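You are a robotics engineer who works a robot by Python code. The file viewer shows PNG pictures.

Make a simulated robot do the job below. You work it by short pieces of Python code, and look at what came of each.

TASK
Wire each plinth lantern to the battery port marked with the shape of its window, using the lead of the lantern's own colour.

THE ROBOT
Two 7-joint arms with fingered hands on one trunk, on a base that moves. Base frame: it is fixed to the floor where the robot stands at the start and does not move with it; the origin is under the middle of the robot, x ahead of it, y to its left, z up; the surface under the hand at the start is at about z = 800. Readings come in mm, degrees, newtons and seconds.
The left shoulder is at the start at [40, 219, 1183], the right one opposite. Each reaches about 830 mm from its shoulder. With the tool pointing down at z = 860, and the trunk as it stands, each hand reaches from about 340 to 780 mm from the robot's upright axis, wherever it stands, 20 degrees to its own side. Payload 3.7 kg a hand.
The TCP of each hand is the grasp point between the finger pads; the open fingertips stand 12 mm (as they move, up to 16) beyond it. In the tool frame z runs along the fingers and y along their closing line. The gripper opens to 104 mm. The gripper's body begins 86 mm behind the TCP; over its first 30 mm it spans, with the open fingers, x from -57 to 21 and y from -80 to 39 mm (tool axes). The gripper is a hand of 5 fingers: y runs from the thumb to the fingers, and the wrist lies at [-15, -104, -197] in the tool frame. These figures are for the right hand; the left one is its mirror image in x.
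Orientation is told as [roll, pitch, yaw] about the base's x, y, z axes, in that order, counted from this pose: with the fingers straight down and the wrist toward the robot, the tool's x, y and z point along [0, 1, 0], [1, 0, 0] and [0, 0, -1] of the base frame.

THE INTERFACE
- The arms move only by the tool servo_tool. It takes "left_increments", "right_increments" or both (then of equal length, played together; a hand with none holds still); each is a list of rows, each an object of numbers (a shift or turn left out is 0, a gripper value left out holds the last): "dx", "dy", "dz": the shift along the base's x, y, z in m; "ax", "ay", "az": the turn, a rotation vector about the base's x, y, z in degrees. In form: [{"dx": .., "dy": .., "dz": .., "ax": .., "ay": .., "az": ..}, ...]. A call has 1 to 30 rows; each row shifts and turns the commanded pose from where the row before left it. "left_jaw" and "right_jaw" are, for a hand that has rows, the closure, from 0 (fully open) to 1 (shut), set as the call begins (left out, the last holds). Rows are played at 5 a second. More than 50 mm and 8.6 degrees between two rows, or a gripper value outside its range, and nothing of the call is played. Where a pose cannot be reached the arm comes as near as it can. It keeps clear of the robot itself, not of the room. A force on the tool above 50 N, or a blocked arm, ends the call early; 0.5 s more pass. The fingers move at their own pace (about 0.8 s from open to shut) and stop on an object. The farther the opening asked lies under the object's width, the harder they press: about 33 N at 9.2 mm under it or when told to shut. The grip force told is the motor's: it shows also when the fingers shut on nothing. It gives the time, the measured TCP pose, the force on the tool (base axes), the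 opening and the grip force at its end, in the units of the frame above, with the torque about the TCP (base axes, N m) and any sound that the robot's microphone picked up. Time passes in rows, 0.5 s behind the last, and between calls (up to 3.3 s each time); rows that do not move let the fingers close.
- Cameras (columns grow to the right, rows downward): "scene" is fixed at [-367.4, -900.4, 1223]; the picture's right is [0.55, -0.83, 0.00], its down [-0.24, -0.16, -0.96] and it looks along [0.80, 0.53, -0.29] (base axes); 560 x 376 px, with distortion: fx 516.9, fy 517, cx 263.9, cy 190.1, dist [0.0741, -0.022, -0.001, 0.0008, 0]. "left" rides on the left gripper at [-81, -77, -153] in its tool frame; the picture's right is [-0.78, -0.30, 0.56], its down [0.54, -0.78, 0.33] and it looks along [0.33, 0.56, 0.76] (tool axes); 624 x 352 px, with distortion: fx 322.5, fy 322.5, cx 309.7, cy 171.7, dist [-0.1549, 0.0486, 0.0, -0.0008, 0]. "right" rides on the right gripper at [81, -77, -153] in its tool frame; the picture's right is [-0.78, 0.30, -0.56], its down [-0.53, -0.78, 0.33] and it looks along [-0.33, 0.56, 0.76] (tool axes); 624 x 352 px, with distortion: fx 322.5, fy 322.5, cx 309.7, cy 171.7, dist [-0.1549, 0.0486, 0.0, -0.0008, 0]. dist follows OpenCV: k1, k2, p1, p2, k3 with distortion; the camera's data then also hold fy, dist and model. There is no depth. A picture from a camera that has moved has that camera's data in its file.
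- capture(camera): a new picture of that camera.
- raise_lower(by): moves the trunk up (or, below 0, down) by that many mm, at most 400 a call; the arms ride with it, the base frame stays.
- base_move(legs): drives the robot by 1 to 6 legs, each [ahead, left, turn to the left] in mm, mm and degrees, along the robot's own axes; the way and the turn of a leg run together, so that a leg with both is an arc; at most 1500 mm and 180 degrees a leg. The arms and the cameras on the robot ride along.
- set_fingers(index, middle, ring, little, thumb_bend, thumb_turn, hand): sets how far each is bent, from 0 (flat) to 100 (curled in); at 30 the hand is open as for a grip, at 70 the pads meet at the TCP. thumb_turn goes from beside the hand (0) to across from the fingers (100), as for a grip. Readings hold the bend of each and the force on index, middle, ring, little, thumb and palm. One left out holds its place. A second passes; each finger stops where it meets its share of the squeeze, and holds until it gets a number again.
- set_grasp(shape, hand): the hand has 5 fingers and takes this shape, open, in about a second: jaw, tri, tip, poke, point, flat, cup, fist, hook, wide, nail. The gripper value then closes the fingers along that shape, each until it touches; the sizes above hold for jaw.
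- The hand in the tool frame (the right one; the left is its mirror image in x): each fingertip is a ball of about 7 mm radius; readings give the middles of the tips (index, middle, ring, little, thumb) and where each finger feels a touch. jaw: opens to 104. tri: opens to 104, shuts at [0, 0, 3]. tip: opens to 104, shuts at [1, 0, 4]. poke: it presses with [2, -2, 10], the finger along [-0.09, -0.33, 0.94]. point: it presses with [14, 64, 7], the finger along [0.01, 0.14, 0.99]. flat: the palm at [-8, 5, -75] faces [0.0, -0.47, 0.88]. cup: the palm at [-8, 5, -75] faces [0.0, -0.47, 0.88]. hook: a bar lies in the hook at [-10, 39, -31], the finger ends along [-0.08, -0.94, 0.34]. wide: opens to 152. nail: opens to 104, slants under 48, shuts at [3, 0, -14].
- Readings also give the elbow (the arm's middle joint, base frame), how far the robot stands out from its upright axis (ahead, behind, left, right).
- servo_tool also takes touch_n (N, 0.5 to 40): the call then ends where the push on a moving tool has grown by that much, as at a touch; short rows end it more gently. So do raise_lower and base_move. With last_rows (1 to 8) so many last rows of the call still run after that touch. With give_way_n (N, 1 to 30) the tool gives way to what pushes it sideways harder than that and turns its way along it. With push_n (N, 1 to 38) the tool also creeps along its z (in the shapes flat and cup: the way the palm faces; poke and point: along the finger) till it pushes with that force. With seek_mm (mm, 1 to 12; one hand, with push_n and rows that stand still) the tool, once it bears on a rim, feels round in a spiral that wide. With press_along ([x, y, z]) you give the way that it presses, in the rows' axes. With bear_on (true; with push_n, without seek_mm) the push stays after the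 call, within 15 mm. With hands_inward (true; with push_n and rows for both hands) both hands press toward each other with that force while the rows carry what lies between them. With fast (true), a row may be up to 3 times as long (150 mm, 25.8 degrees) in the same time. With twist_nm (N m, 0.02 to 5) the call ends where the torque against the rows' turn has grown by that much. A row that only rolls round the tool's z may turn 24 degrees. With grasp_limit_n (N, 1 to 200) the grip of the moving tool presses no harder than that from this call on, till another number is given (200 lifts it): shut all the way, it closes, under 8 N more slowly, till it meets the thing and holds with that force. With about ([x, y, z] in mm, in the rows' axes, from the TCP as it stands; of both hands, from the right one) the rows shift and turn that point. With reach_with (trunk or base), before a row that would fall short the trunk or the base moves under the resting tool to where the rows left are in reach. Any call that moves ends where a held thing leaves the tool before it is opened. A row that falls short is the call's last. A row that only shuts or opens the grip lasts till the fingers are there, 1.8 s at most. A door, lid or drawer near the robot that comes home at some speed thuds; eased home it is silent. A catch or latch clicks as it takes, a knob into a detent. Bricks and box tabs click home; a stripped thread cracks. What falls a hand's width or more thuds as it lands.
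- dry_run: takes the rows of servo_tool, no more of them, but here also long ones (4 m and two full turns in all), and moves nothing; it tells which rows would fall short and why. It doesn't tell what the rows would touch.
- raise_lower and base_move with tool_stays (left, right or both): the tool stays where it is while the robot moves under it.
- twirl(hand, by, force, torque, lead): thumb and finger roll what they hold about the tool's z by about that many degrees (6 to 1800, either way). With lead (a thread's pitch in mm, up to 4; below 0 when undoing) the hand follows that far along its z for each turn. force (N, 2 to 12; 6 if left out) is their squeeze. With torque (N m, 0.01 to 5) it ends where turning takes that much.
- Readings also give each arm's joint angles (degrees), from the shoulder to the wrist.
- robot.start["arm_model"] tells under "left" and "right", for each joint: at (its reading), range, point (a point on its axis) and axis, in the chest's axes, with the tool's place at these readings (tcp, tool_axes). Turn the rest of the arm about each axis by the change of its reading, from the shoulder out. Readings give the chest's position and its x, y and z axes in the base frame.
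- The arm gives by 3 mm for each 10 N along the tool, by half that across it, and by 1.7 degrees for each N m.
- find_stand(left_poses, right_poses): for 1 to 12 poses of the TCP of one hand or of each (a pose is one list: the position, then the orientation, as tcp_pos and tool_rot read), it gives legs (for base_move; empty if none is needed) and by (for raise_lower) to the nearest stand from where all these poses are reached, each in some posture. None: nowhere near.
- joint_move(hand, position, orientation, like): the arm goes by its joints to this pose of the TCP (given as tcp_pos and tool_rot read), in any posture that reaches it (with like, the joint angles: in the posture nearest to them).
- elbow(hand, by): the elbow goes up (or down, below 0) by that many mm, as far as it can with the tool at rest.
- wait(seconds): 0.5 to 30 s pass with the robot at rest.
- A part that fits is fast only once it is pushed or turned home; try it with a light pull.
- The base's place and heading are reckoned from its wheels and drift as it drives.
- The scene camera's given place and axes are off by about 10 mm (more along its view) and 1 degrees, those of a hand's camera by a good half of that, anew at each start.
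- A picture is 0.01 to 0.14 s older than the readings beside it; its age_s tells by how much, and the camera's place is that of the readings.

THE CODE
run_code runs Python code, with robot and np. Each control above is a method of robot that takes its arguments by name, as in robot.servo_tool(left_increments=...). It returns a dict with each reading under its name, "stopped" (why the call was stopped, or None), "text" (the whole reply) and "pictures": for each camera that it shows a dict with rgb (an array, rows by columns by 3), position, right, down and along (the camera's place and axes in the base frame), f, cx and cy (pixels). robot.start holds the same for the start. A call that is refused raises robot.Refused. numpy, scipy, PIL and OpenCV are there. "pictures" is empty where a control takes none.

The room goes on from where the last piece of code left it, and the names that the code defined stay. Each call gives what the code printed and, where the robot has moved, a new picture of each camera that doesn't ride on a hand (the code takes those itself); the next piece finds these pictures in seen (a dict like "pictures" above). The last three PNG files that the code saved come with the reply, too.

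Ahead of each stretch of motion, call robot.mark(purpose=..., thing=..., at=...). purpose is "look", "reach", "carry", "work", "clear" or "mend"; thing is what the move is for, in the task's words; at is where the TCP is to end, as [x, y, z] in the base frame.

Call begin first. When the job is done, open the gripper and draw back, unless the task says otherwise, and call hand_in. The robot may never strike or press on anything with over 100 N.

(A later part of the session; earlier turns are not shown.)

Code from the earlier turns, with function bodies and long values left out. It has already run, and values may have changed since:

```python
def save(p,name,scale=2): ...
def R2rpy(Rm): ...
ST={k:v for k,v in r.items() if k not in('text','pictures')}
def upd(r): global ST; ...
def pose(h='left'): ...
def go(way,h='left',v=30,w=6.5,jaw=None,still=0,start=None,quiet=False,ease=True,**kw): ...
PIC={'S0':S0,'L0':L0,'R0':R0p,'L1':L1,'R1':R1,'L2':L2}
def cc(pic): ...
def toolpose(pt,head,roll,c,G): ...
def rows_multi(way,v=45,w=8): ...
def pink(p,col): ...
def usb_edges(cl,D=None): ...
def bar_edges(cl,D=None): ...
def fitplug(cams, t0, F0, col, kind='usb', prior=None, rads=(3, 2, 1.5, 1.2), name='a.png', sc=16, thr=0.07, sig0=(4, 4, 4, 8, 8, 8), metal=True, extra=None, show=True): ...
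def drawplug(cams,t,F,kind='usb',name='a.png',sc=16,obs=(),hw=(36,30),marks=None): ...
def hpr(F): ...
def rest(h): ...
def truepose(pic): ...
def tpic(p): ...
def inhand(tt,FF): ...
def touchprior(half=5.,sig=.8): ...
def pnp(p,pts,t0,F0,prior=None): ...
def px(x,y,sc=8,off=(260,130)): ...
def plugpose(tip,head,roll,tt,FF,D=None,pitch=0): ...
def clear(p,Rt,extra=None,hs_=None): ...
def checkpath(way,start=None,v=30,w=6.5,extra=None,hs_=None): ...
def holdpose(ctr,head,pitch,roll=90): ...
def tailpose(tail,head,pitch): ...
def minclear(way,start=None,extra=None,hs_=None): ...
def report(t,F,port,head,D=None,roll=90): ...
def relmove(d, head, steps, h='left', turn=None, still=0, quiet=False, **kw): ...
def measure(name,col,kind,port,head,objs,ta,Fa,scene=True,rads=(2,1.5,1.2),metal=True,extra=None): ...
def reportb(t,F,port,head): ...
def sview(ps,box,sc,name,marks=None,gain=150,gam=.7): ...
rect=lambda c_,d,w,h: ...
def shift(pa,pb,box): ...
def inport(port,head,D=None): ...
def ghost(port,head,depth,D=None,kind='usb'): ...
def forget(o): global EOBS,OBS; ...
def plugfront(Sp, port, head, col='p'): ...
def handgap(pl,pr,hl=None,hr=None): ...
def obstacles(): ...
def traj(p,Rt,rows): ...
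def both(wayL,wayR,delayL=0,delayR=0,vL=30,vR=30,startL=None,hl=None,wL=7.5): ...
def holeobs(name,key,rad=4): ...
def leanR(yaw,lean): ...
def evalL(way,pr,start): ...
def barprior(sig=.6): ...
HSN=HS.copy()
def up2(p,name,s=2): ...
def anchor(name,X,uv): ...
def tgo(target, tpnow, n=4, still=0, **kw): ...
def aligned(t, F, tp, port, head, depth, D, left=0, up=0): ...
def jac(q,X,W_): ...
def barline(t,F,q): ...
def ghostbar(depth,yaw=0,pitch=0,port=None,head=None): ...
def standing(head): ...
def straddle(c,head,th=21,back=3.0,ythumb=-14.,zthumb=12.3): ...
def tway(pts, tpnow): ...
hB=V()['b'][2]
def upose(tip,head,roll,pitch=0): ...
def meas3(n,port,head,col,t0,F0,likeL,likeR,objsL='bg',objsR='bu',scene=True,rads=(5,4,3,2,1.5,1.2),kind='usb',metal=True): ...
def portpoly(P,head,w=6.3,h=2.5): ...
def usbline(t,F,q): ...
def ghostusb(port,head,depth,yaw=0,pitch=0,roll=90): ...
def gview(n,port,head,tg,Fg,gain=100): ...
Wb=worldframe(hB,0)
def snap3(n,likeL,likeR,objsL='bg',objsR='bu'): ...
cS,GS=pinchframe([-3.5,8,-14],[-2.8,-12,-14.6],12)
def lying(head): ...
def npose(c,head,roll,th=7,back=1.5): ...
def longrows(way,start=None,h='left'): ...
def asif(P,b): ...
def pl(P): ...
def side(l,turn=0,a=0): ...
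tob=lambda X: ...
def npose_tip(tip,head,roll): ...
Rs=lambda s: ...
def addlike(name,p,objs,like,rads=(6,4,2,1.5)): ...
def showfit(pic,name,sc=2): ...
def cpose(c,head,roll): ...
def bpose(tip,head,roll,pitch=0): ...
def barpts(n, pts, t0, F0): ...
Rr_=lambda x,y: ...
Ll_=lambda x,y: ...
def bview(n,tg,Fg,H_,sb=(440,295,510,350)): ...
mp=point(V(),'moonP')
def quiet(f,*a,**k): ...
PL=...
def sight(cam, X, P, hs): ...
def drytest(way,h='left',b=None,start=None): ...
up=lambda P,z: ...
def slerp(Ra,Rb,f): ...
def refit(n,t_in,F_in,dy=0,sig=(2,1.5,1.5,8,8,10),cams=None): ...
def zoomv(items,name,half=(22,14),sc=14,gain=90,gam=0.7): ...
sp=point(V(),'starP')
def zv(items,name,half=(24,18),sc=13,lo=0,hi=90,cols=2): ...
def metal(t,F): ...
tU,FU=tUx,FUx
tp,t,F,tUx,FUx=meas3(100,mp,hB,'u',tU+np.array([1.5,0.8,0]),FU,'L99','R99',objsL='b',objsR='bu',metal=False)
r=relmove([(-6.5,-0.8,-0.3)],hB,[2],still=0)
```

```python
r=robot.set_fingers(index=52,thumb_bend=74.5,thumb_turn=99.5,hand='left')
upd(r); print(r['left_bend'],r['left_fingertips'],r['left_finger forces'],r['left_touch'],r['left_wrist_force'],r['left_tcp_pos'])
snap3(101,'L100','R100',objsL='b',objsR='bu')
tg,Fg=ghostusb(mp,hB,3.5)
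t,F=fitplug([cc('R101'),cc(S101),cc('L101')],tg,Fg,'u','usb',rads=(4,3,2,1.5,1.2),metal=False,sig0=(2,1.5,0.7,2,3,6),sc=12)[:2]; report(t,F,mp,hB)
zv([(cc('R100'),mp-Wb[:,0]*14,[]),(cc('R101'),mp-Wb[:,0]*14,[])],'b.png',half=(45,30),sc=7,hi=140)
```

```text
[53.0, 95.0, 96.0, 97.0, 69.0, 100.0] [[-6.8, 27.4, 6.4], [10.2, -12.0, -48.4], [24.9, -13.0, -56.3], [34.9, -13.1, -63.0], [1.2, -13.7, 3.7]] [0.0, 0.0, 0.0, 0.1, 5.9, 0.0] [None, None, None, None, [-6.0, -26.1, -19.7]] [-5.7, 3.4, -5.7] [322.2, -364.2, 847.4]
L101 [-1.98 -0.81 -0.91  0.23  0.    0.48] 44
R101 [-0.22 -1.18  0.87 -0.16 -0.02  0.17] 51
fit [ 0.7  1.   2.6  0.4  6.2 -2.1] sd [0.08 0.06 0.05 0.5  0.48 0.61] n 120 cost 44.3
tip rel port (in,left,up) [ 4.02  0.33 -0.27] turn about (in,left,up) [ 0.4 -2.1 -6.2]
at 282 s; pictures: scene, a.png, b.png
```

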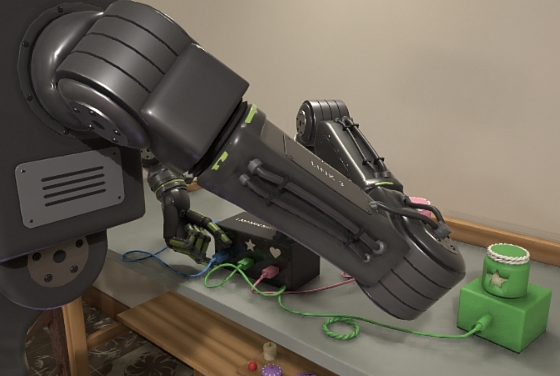

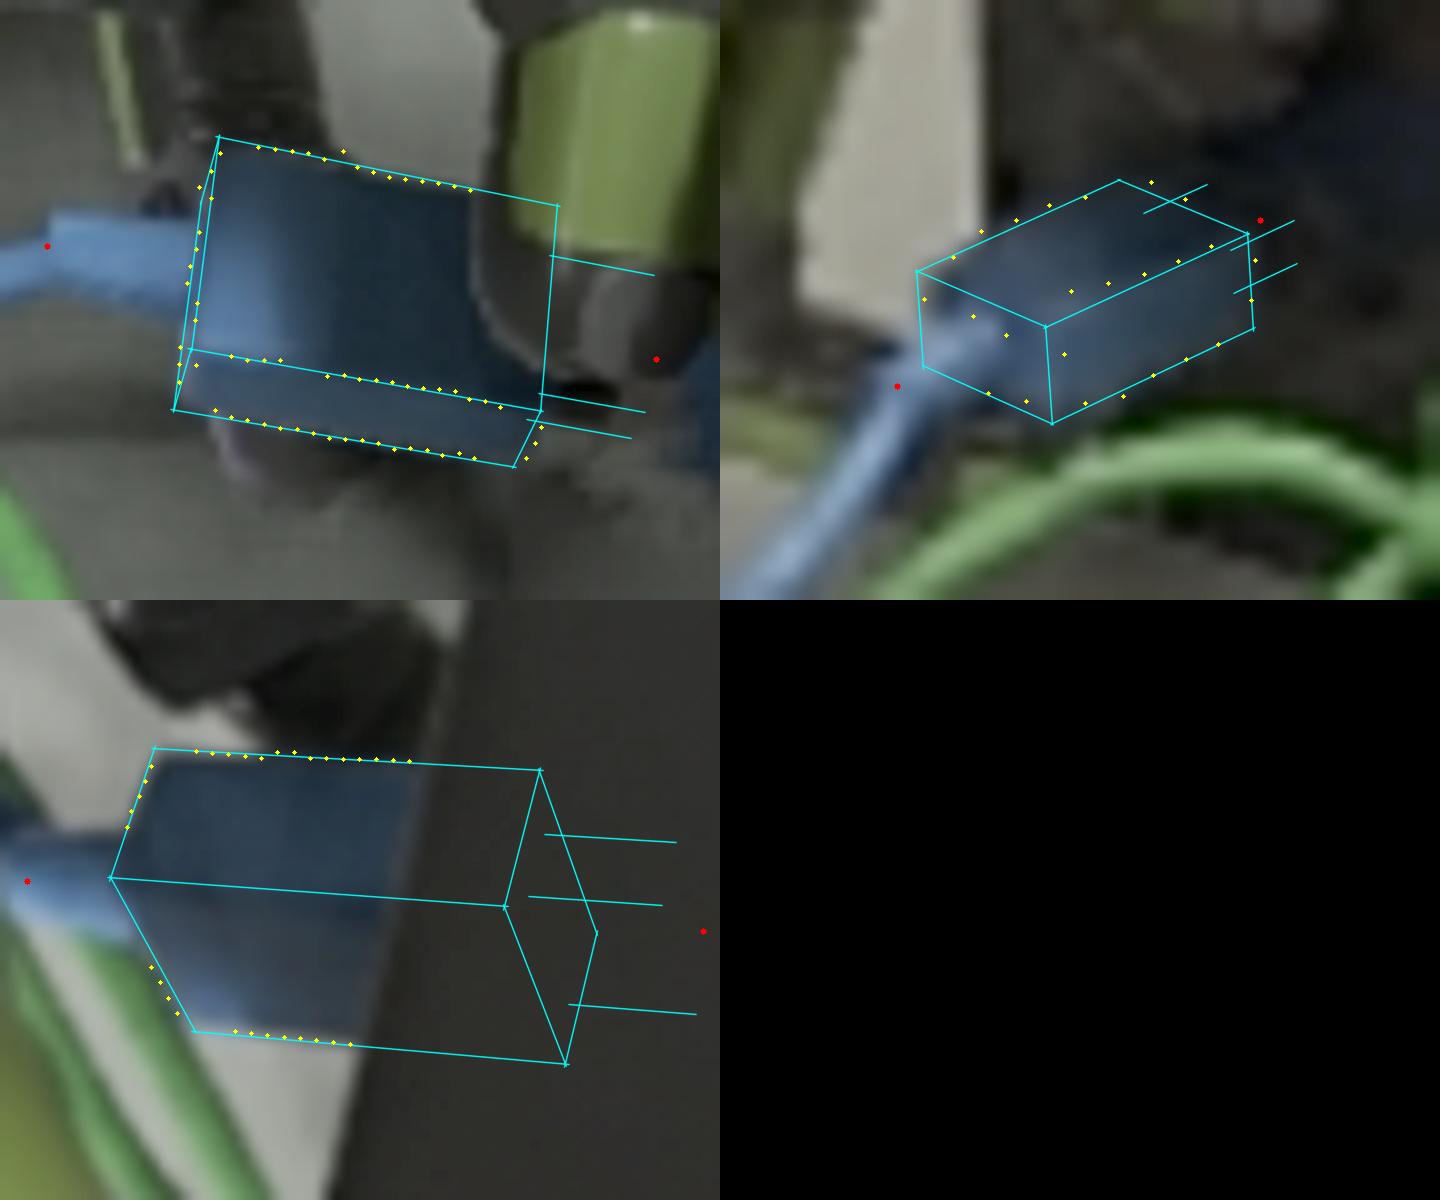

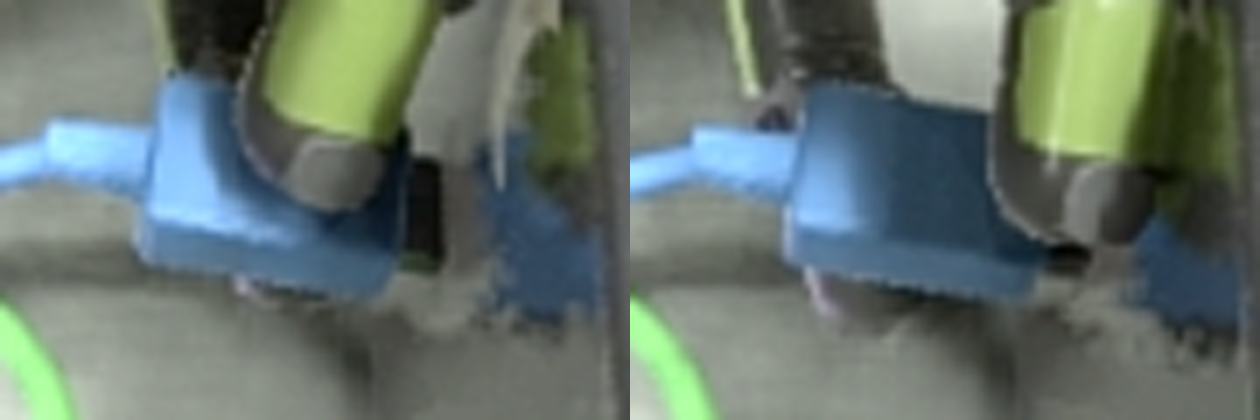

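```python
r=relmove([(-7,3,-1.5),(-11,16,0)],hB,[1,2])
```

```text
t 283.2 stopped: None
   tcp_pos [306.0, -346.6, 848.8]
   tool_rot [54.4, 61.1, 153.6]
   wrist_force [0.4, 0.0, 0.2]
   moment [-0.01, -0.03, -0.02]
   opening 47.4
   grasp_force 0.1
   finger forces [0.1, 0.0, 0.0, 0.0, 0.1, 0.0]
   fingertips [[-6.9, 27.5, 6.3], [10.2, -12.0, -48.4], [24.9, -13.0, -56.3], [34.9, -13.1, -63.0], [6.2, -32.5, 5.2]]
   joint angles [17.0, 40.5, -37.4, 118.3, 74.7, -75.3, 166.4]
   elbow [152.3, 50.2, 954.3]
   right_still pressing with 20
   right_touch [[10.1, 20.7, 11.5], None, None, None, [3.5, -23.7, 12.1]]
   left joints allow a turn about the tool's z of [360.0, -20.0]
   stops so far 1
   moved (in,left,up) [-17.7  16.1   1.4] force [0.4 0.  0.2]
at 283 s; pictures: scene
```

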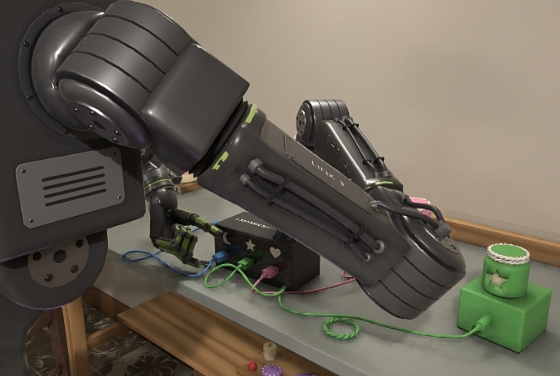

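```python
snap3(102,'L97','R101',objsL='b',objsR='bu')
t,F=fitplug([cc('R102'),cc(S102),cc('L102')],t,F,'u','usb',rads=(3,2,1.5,1.2),metal=False,sig0=(2,1.5,0.7,2,3,6),sc=12)[:2]; report(t,F,mp,hB)
save(R102,'b.png')
slv=t-F[:,0]*(12.5+8.7); print('sleeve',Wb.T@(slv-mp))
Pslv=toolpose(slv,hB,50,cS,GS); tp=truepose('L102')
print(Pslv[0],R2rpy(Pslv[1]),clear(*Pslv,hs_=HSN)[:2])
zt_=Pslv[1][:,2]
pc0=tp[0]+tp[1]@cS; print('nail centre now',Wb.T@(pc0-mp))
def viaC(c,Rm): return (np.array(c)-Rm@cS,Rm)
wayT=[viaC(mp+Wb@np.array([-33,33,19]),slerp(tp[1],Pslv[1],0.45)),viaC(slv-zt_*17+Wb@np.array([-1,0,0]),slerp(tp[1],Pslv[1],0.9)),Pslv]
wayL=tway(wayT,tp)
rl,rr=both(wayL,[pose('right')],vL=10,hl=HSN); minclear(wayL,hs_=HSN)
for n in range(62,68):
    s=PIC['L%d'%n]['st']; print(n,s['time'],s['left_shape'],s['left_tcp_pos'],s['left_tool_rot'],s['left_fingertips'][0],s['left_fingertips'][4],s['left_wrist_force'],s['left_grasp_force'])
```

```text
L102 [-2.6  -0.1   0.33  0.3  -0.    0.36] 49
R102 [-2.43 -1.26  0.87 -0.27 -0.05  0.07] 61
fit [-0.2 -0.3  0.   0.3  0.4 -0.8] sd [0.06 0.05 0.05 0.39 0.41 0.45] n 154 cost 43.5
tip rel port (in,left,up) [3.77 0.19 0.29] turn about (in,left,up) [ 0.7 -2.9 -6.6]
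sleeve [-38.6   5.1  -1.8]
[ 295.4 -367.6  818.6] [-9.3 48.7 88.5] [(np.float64(7.600987172995474), 'table', 1), (np.float64(27.025038976379072), 'b', 5)]
nail centre now [-29.3  33.4  20.2]
8 rows; hand gap [109, 108, 107, 107, 106, 104, 100, 97]
clearance {'b': (np.float64(4.5), 5, 0.0), 'table': (np.float64(9.2), 1, 0.93)} wrist 308 346
clearance {'b': (np.float64(4.1), 0, 0.0)} wrist 503 503
every row is in reach
clearance {'b': (np.float64(4.5), 5, 0.0), 'table': (np.float64(9.2), 1, 0.93)} wrist 308 346
62 177.6 fingers [285.8, -423.3, 847.1] [-2.6, 67.2, 103.5] [-5.9, 29.7, 3.7] [-4.2, 1.7, -2.1] [-1.1, -0.1, 0.1] 0.0
63 178.7 fingers [284.9, -423.1, 844.9] [-2.3, 67.2, 103.8] [-8.0, 19.3, 6.5] [-4.6, 6.2, -3.2] [-2.2, 0.9, -0.2] 6.4
64 181.2 fingers [300.5, -422.8, 848.3] [-2.2, 67.2, 103.8] [-8.2, 17.2, 6.1] [-13.1, 0.3, 1.2] [-4.2, -0.2, -1.2] 6.3
65 183.9 fingers [283.6, -418.6, 845.2] [-2.5, 67.1, 103.5] [-5.8, 29.8, 3.7] [-1.1, -2.1, 0.3] [0.7, -0.6, -0.2] 0.1
66 187.8 nail [287.6, -426.7, 820.4] [-9.1, 48.7, 88.5] [-2.6, 14.1, -14.3] [-3.1, -15.4, -15.2] [-0.7, 0.0, 0.2] 0.1
67 190.1 nail [289.1, -429.8, 822.5] [-9.1, 48.7, 88.5] [-5.0, 2.1, -14.0] [-2.5, -11.3, -16.3] [-4.5, 0.8, -0.5] 17.7
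at 283 s; pictures: scene, a.png, b.png
```

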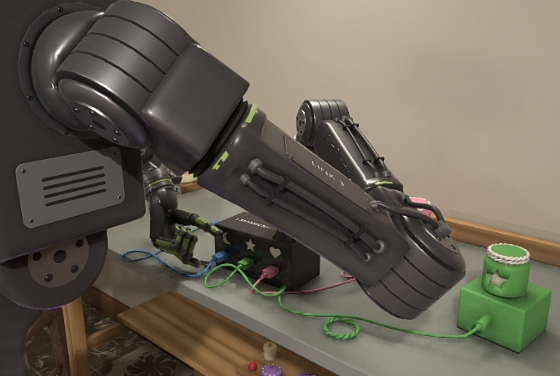

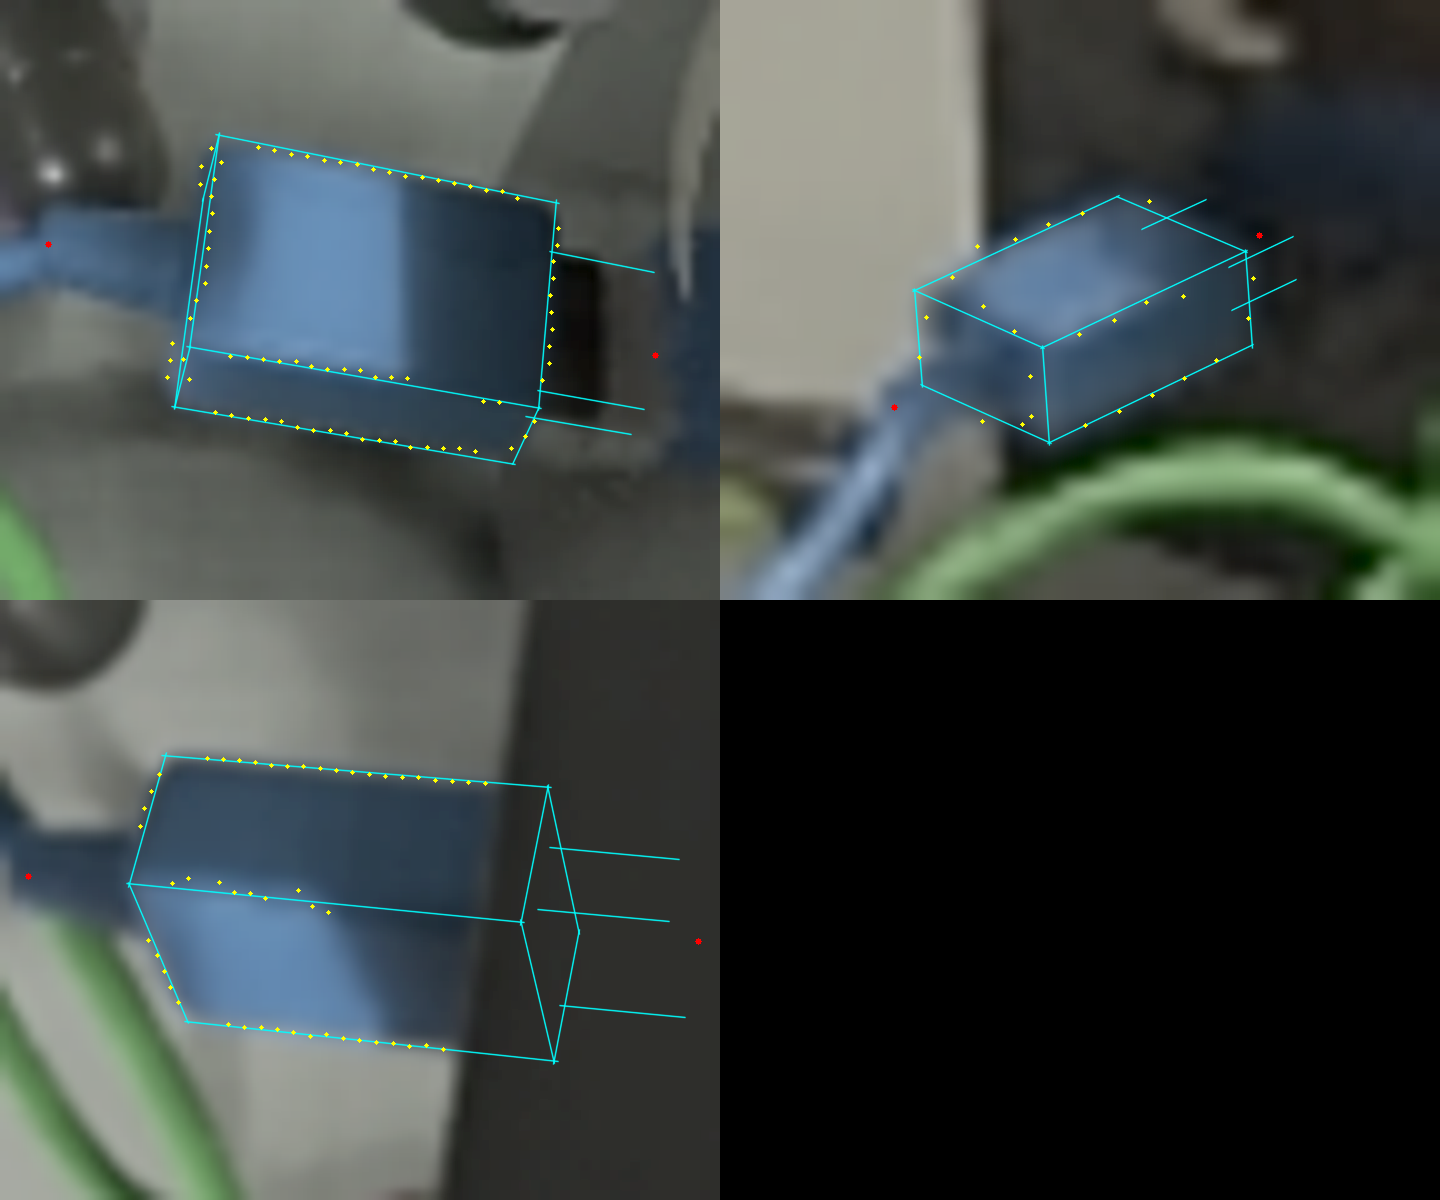

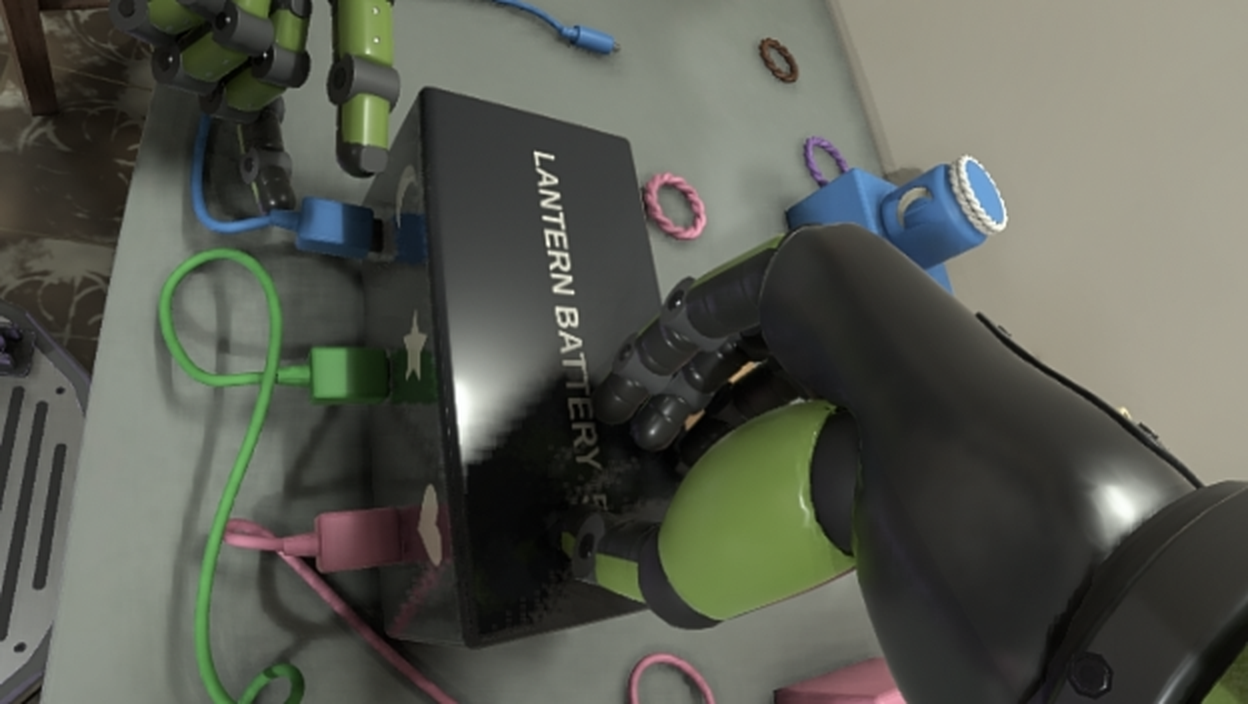

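```python
r=go(wayL,'left',v=10,jaw=0.84,still=1)
snap3(103,'L66','R102',objsL='b',objsR='bu')
t,F=fitplug([cc('R103'),cc(S103),cc('L103')],t,F,'u','usb',rads=(3,2,1.5,1.2),metal=False,sig0=(2,1.5,0.7,2,3,6),sc=10)[:2]; report(t,F,mp,hB)
tp=truepose('L103'); ft=np.array(ST['left_fingertips'])
print('tips rel port',[Wb.T@(tp[0]+tp[1]@ft[i]-mp) for i in (0,4)],'pinch',Wb.T@(tp[0]+tp[1]@cS-mp),'sleeve',Wb.T@(t-F[:,0]*21.2-mp))
save(L103,'b.png');save(R103,'c.png')
```

```text
t 285.7 stopped: None
   tcp_pos [296.4, -369.1, 819.0]
   tool_rot [-9.0, 48.7, 88.4]
   wrist_force [-1.3, -0.1, 2.4]
   moment [0.08, 0.02, -0.02]
   opening 16.5
   grasp_force 0.1
   finger forces [1.7, 0.1, 0.1, 0.0, 0.5, 0.0]
   fingertips [[-2.3, 14.5, -14.0], [9.4, -4.4, -46.7], [25.4, -7.2, -55.8], [36.8, -7.5, -60.7], [-1.6, -17.3, -14.7]]
   joint angles [26.3, 27.5, -56.4, 124.5, 35.4, -98.9, 172.4]
   elbow [187.4, -21.6, 928.6]
   left_touch [[0.9, 36.0, -18.6], None, None, None, [-8.2, -13.4, -12.2]]
   right_still pressing with 20
   right_touch [[10.3, 20.7, 12.2], None, None, None, [4.3, -24.3, 11.9]]
   left joints allow a turn about the tool's z of [260.0, -20.0]
   stops so far 1
   rows 10 err [ 0.9  0.6 -1.3] [0.  0.1 0. ]
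L103 [-1.2  -0.76  0.48 -0.24  0.05  0.36] 34
R103 [-2.54 -1.46  0.68 -0.2  -0.06  0.06] 62
fit [-0.1  0.5  0.4 -2.   0.8  2.7] sd [0.05 0.07 0.03 0.43 0.28 0.6 ] n 162 cost 57.0
tip rel port (in,left,up) [ 3.68  0.29 -1.18] turn about (in,left,up) [-1.1 -0.1 -7.4]
tips rel port [array([-39.6,  14.8, -14.6]), array([-39.1,  -5.6,   9.8])] pinch [-38.1   4.4  -1.9] sleeve [-38.7   5.8  -1.3]
at 286 s; pictures: scene, a.png, b.png, c.png
```

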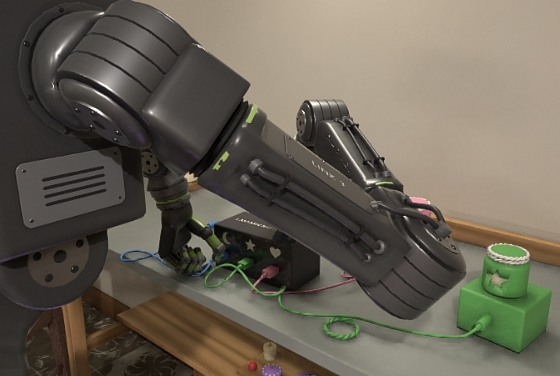

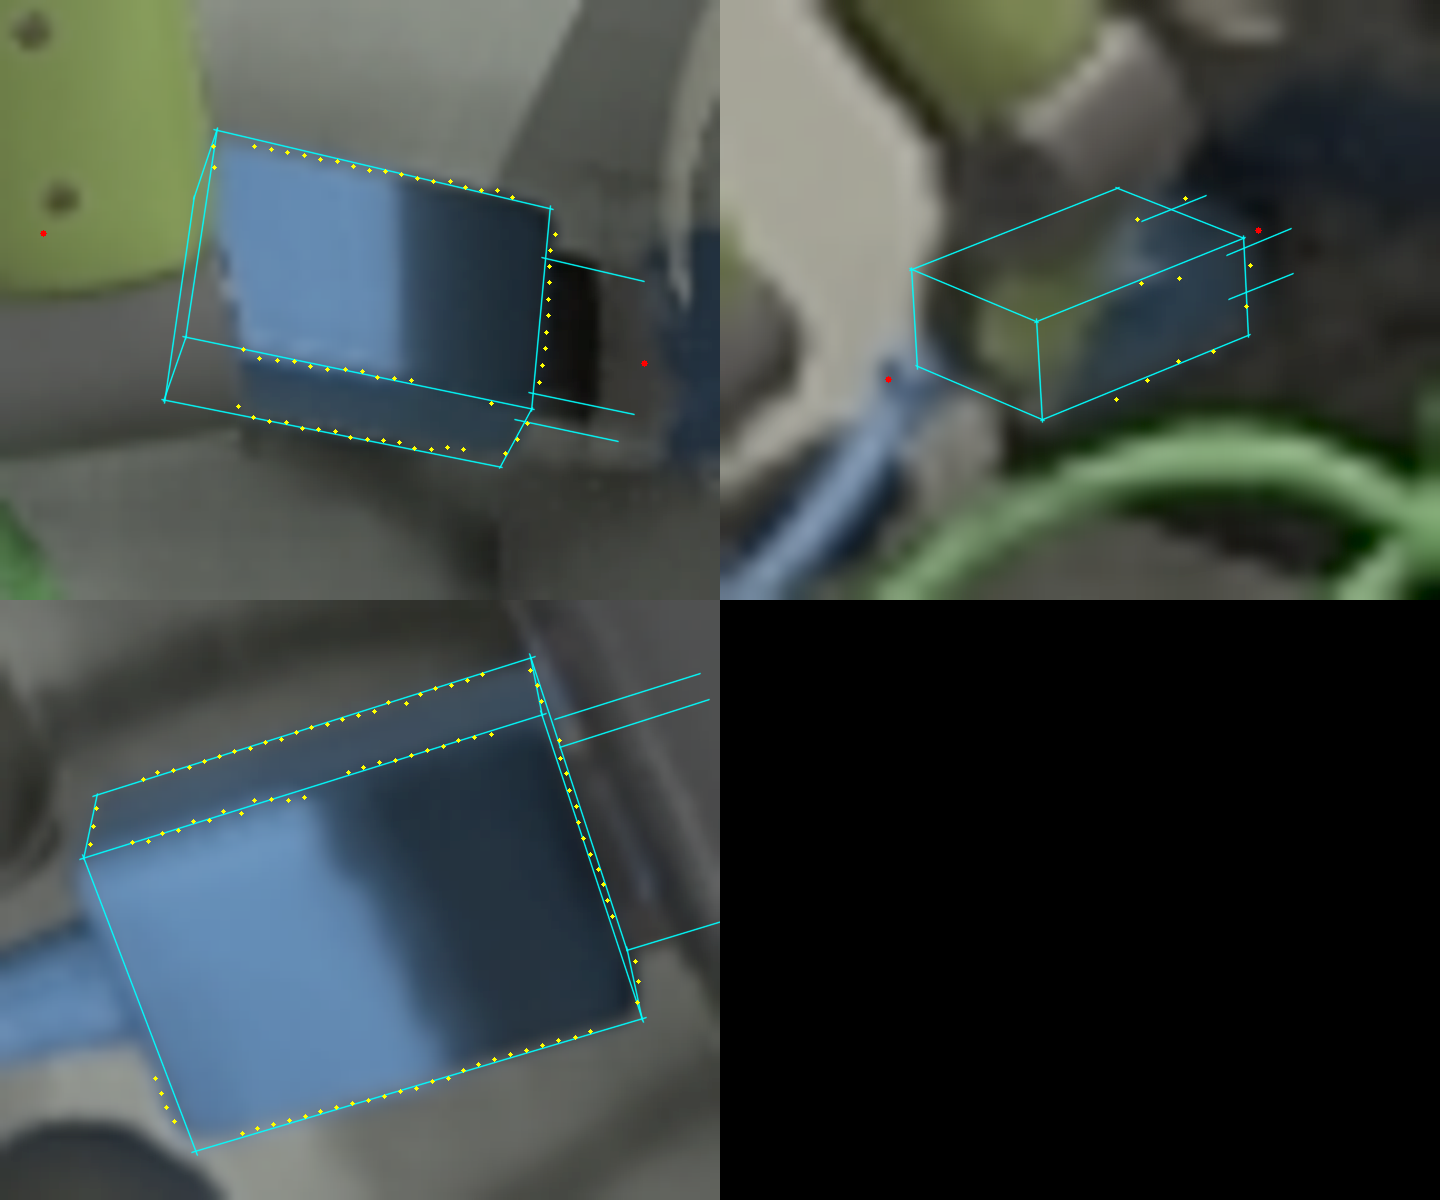

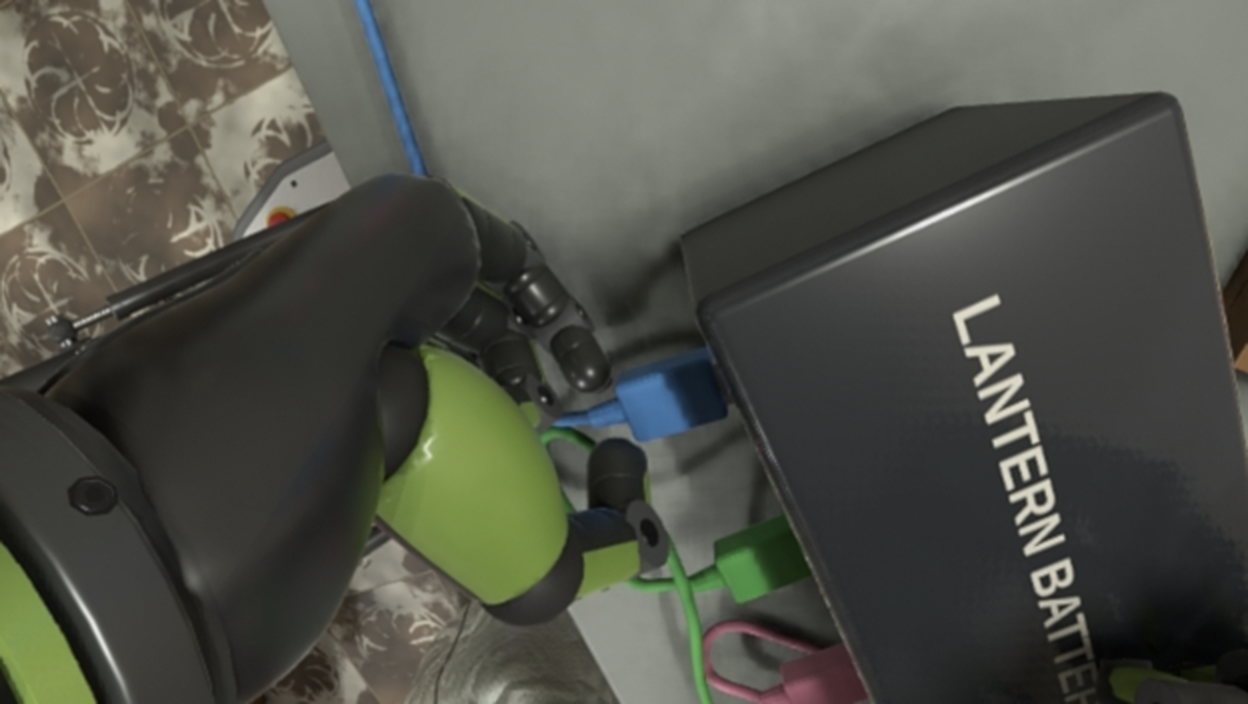

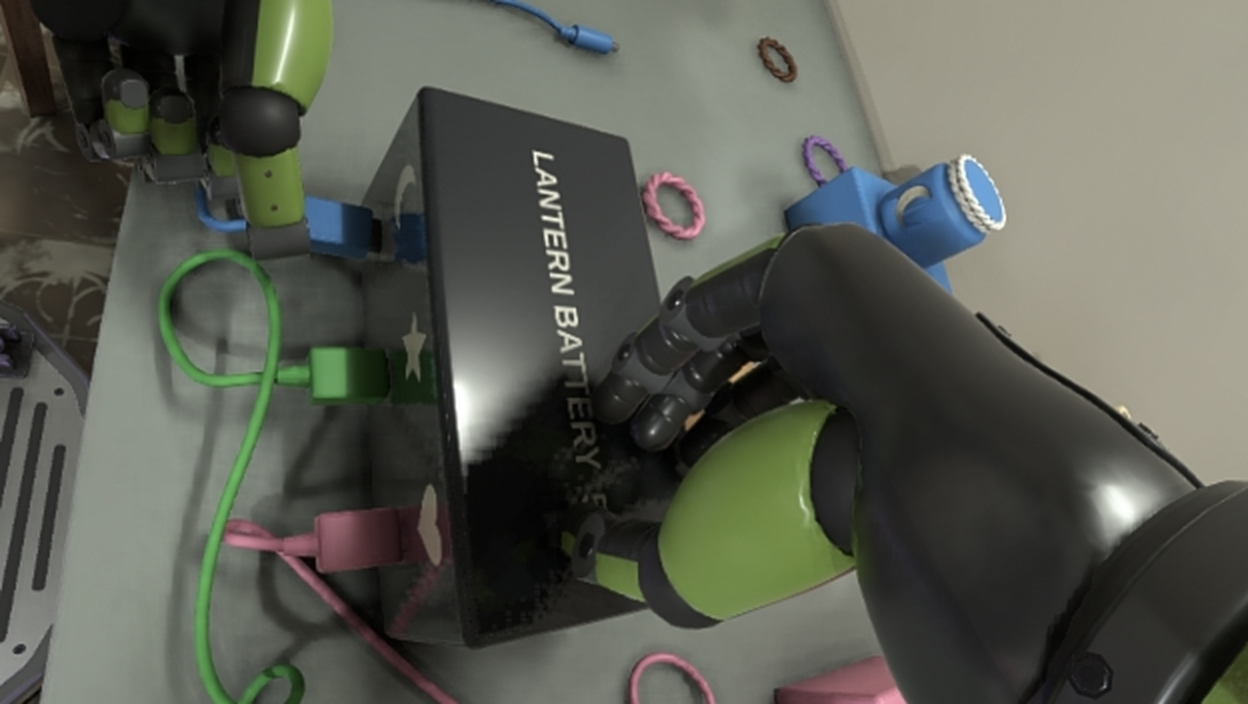

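```python
r=relmove([(-0.3,0.3,0.5)],hB,[1],still=4,left_jaw=1.0,grasp_limit_n=18)
snap3(104,'L103','R103',objsL='b',objsR='bu')
t,F=fitplug([cc('R104'),cc(S104),cc('L104')],t,F,'u','usb',rads=(5,4,3,2,1.5,1.2),metal=False,sig0=(2,1.5,0.7,2,5,8),sc=10)[:2]; report(t,F,mp,hB)
tp=truepose('L104'); ft=np.array(ST['left_fingertips'])
print('tips rel port',[Wb.T@(tp[0]+tp[1]@ft[i]-mp) for i in (0,4)],'sleeve',Wb.T@(t-F[:,0]*20-mp))
zv([(cc('L104'),mp-Wb[:,0]*28,[]),(cc('R104'),mp-Wb[:,0]*24,[])],'b.png',half=(50,42),sc=7,hi=170)
```

```text
t 288.5 stopped: None
   tcp_pos [296.5, -368.7, 819.6]
   tool_rot [-9.1, 48.8, 88.4]
   wrist_force [-1.6, -1.7, 0.4]
   moment [-0.04, 0.0, 0.0]
   opening 0.3
   grasp_force 8.4
   finger forces [0.1, 0.0, 0.1, 0.0, 0.0, 0.1]
   fingertips [[-5.5, 0.3, -14.4], [7.5, -2.5, -58.9], [25.3, -4.0, -65.8], [36.6, -4.5, -71.3], [-2.4, -8.1, -15.7]]
   joint angles [26.1, 27.7, -56.3, 124.8, 35.4, -98.9, 172.4]
   elbow [186.4, -20.3, 934.7]
   left_mean force [-1.19, -0.13, -0.04]
   right_mean force [-3.09, -1.1, 21.15]
   right_still pressing with 20
   right_touch [[10.1, 20.5, 11.8], None, None, None, [3.4, -24.2, 11.6]]
   left joints allow a turn about the tool's z of [260.0, -20.0]
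   stops so far 1
   moved (in,left,up) [0.1 0.4 0.6] force [-1.2 -0.2 -0. ]
L104 [-1.16 -0.14  0.53 -0.12  0.05  0.3 ] 33
R104 [-2.41 -1.25  0.79 -0.27 -0.05  0.08] 63
fit [ 0.1 -2.9  2.5 -0.6  6.7  5.4] sd [0.05 0.07 0.03 0.42 0.26 0.54] n 178 cost 59.1
tip rel port (in,left,up) [ 3.56  0.36 -0.3 ] turn about (in,left,up) [ -1.3   5.3 -14.1]
tips rel port [array([-36.5,   7. ,  -2.9]), array([-39.5,   2. ,   4. ])] sleeve [-36.5  10.5   3.4]
at 289 s; pictures: scene, a.png, b.png
```

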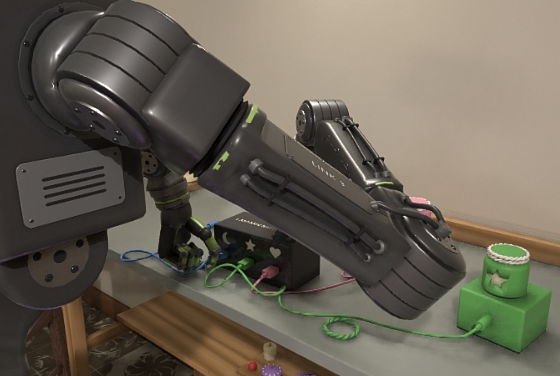

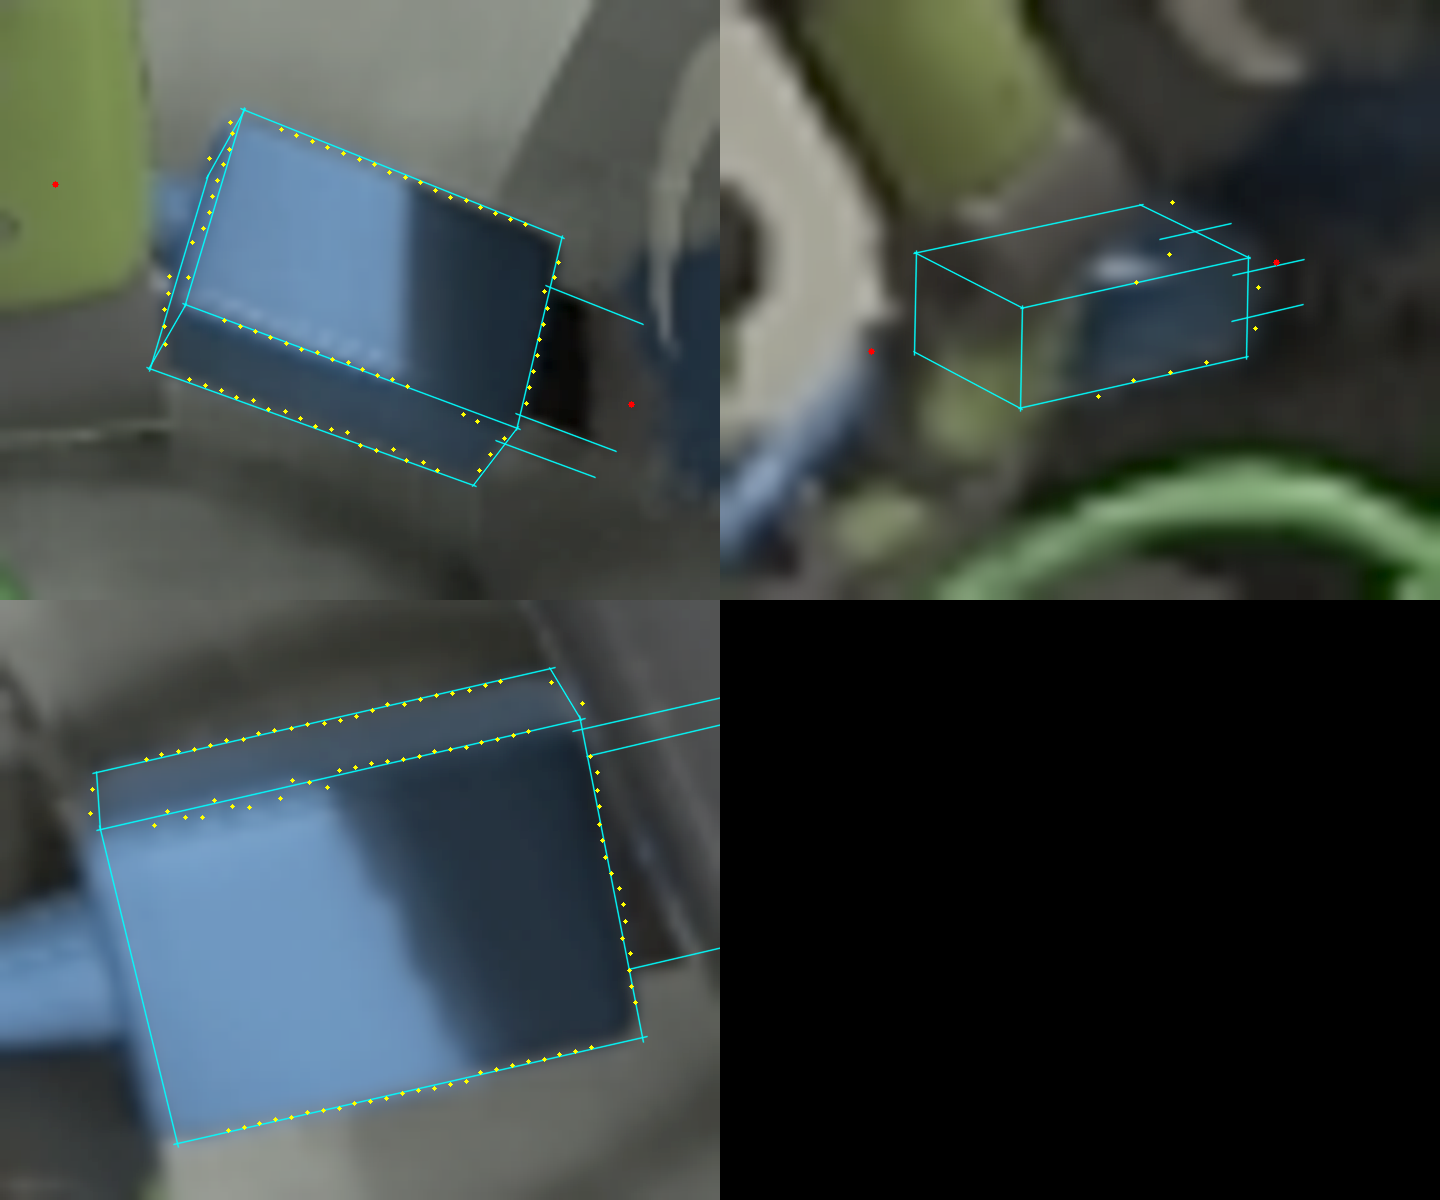

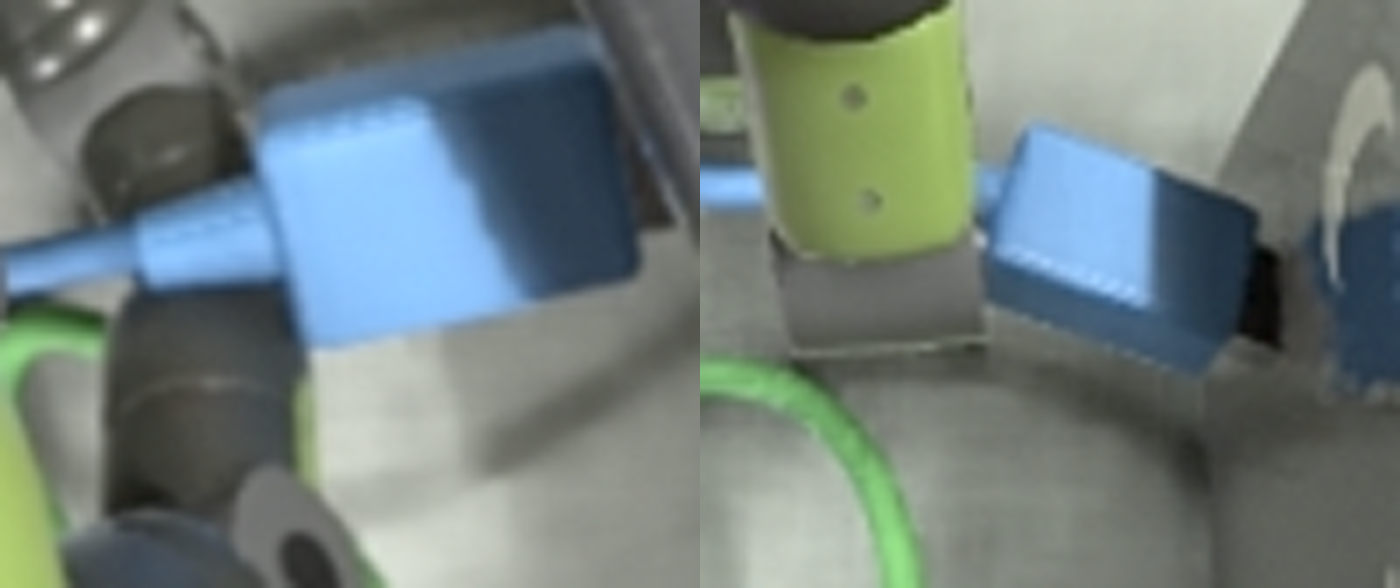

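```python
robot.mark(purpose="mend",thing="blue lead's flat plug (pinch missed the sleeve)",at=list(np.round(pose('left')[0]+Wb@np.array([0,5,3.5]))))
r=relmove([(0,0,0),(0,5,3.5)],hB,[1,2],still=0,left_jaw=0.84)
snap3(105,'L104','R104',objsL='b',objsR='bu')
t,F=fitplug([cc('R105'),cc(S105),cc('L105')],t,F,'u','usb',rads=(5,4,3,2,1.5,1.2),metal=False,sig0=(2,1.5,0.7,2,5,8),sc=10)[:2]; report(t,F,mp,hB)
tp=truepose('L105'); ft=np.array(ST['left_fingertips'])
sl=t-F[:,0]*20
print('tips rel port',[Wb.T@(tp[0]+tp[1]@ft[i]-mp) for i in (0,4)],'sleeve',Wb.T@(sl-mp),'sleeve in tool',tp[1].T@(sl-tp[0]))
zv([(cc('L105'),mp-Wb[:,0]*28,[]),(cc('R105'),mp-Wb[:,0]*24,[])],'b.png',half=(50,42),sc=7,hi=170)
for n in (66,67):
    tg,Fg=ghostusb(sp,hB,3.5)
    tt,FF=fitplug([cc('R%d'%n),cc('L%d'%n)],tg,Fg,'g','usb',rads=(5,4,3,2,1.5,1.2),metal=False,show=False,sig0=(2,1.5,0.7,2,5,8))[:2]; report(tt,FF,sp,hB)
    q=truepose('L%d'%n); print('green sleeve in tool',q[1].T@(tt-FF[:,0]*20-q[0]))
```

```text
t 290.2 stopped: None
   tcp_pos [297.1, -362.8, 824.0]
   tool_rot [-9.1, 48.8, 88.4]
   wrist_force [-0.4, 0.6, -0.4]
   moment [0.0, 0.05, -0.02]
   opening 17.6
   grasp_force 0.1
   finger forces [0.1, 0.1, 0.0, 0.0, 0.0, 0.0]
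   fingertips [[-3.2, 16.4, -14.1], [9.1, -4.8, -47.7], [25.1, -7.1, -54.9], [37.5, -8.5, -63.0], [-2.0, -15.8, -15.1]]
   joint angles [26.1, 28.5, -55.6, 125.6, 36.2, -99.2, 172.2]
   elbow [191.0, -16.2, 932.9]
   right_still pressing with 20
   right_touch [[10.2, 20.5, 11.9], [-6.7, 18.3, 11.6], None, None, [4.2, -24.3, 12.0]]
   left joints allow a turn about the tool's z of [260.0, -20.0]
   stops so far 1
   moved (in,left,up) [0.1 5.9 4.4] force [-0.5  0.6 -0.4]
L105 [-1.55 -0.96 -0.16 -0.23  0.18  0.43] 37
R105 [-2.55 -1.44  0.66 -0.2  -0.07  0.07] 62
fit [-0.2  1.4  0.2  1.1  1.3 -5.2] sd [0.06 0.06 0.03 0.42 0.27 0.57] n 167 cost 34.5
tip rel port (in,left,up) [3.25 0.18 0.34] turn about (in,left,up) [ -0.9  -0.1 -15.3]
tips rel port [array([-39.3,  22.5, -11.6]), array([-39.3,   1.9,  13.2])] sleeve [-36.8  11.2   0.2] sleeve in tool [ -4.8  -0.  -12.9]
fit [ 1.8  0.9  1.9  1.2  4.8 -1.6] sd [0.05 0.12 0.04 0.58 0.31 0.57] n 111 cost 37.9
tip rel port (in,left,up) [ 5.19  0.1  -0.29] turn about (in,left,up) [ 1.2 -1.6 -4.8]
green sleeve in tool [ -6.4   0.  -14.5]
fit [ 2.3 -0.9  0.3 -0.1 -0.5 -0.9] sd [0.05 0.13 0.05 0.57 0.33 0.54] n 116 cost 38.4
tip rel port (in,left,up) [5.8  0.52 1.18] turn about (in,left,up) [-0.1 -0.9  0.5]
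green sleeve in tool [ -6.6  -1.2 -14.8]
at 290 s; pictures: scene, a.png, b.png
```

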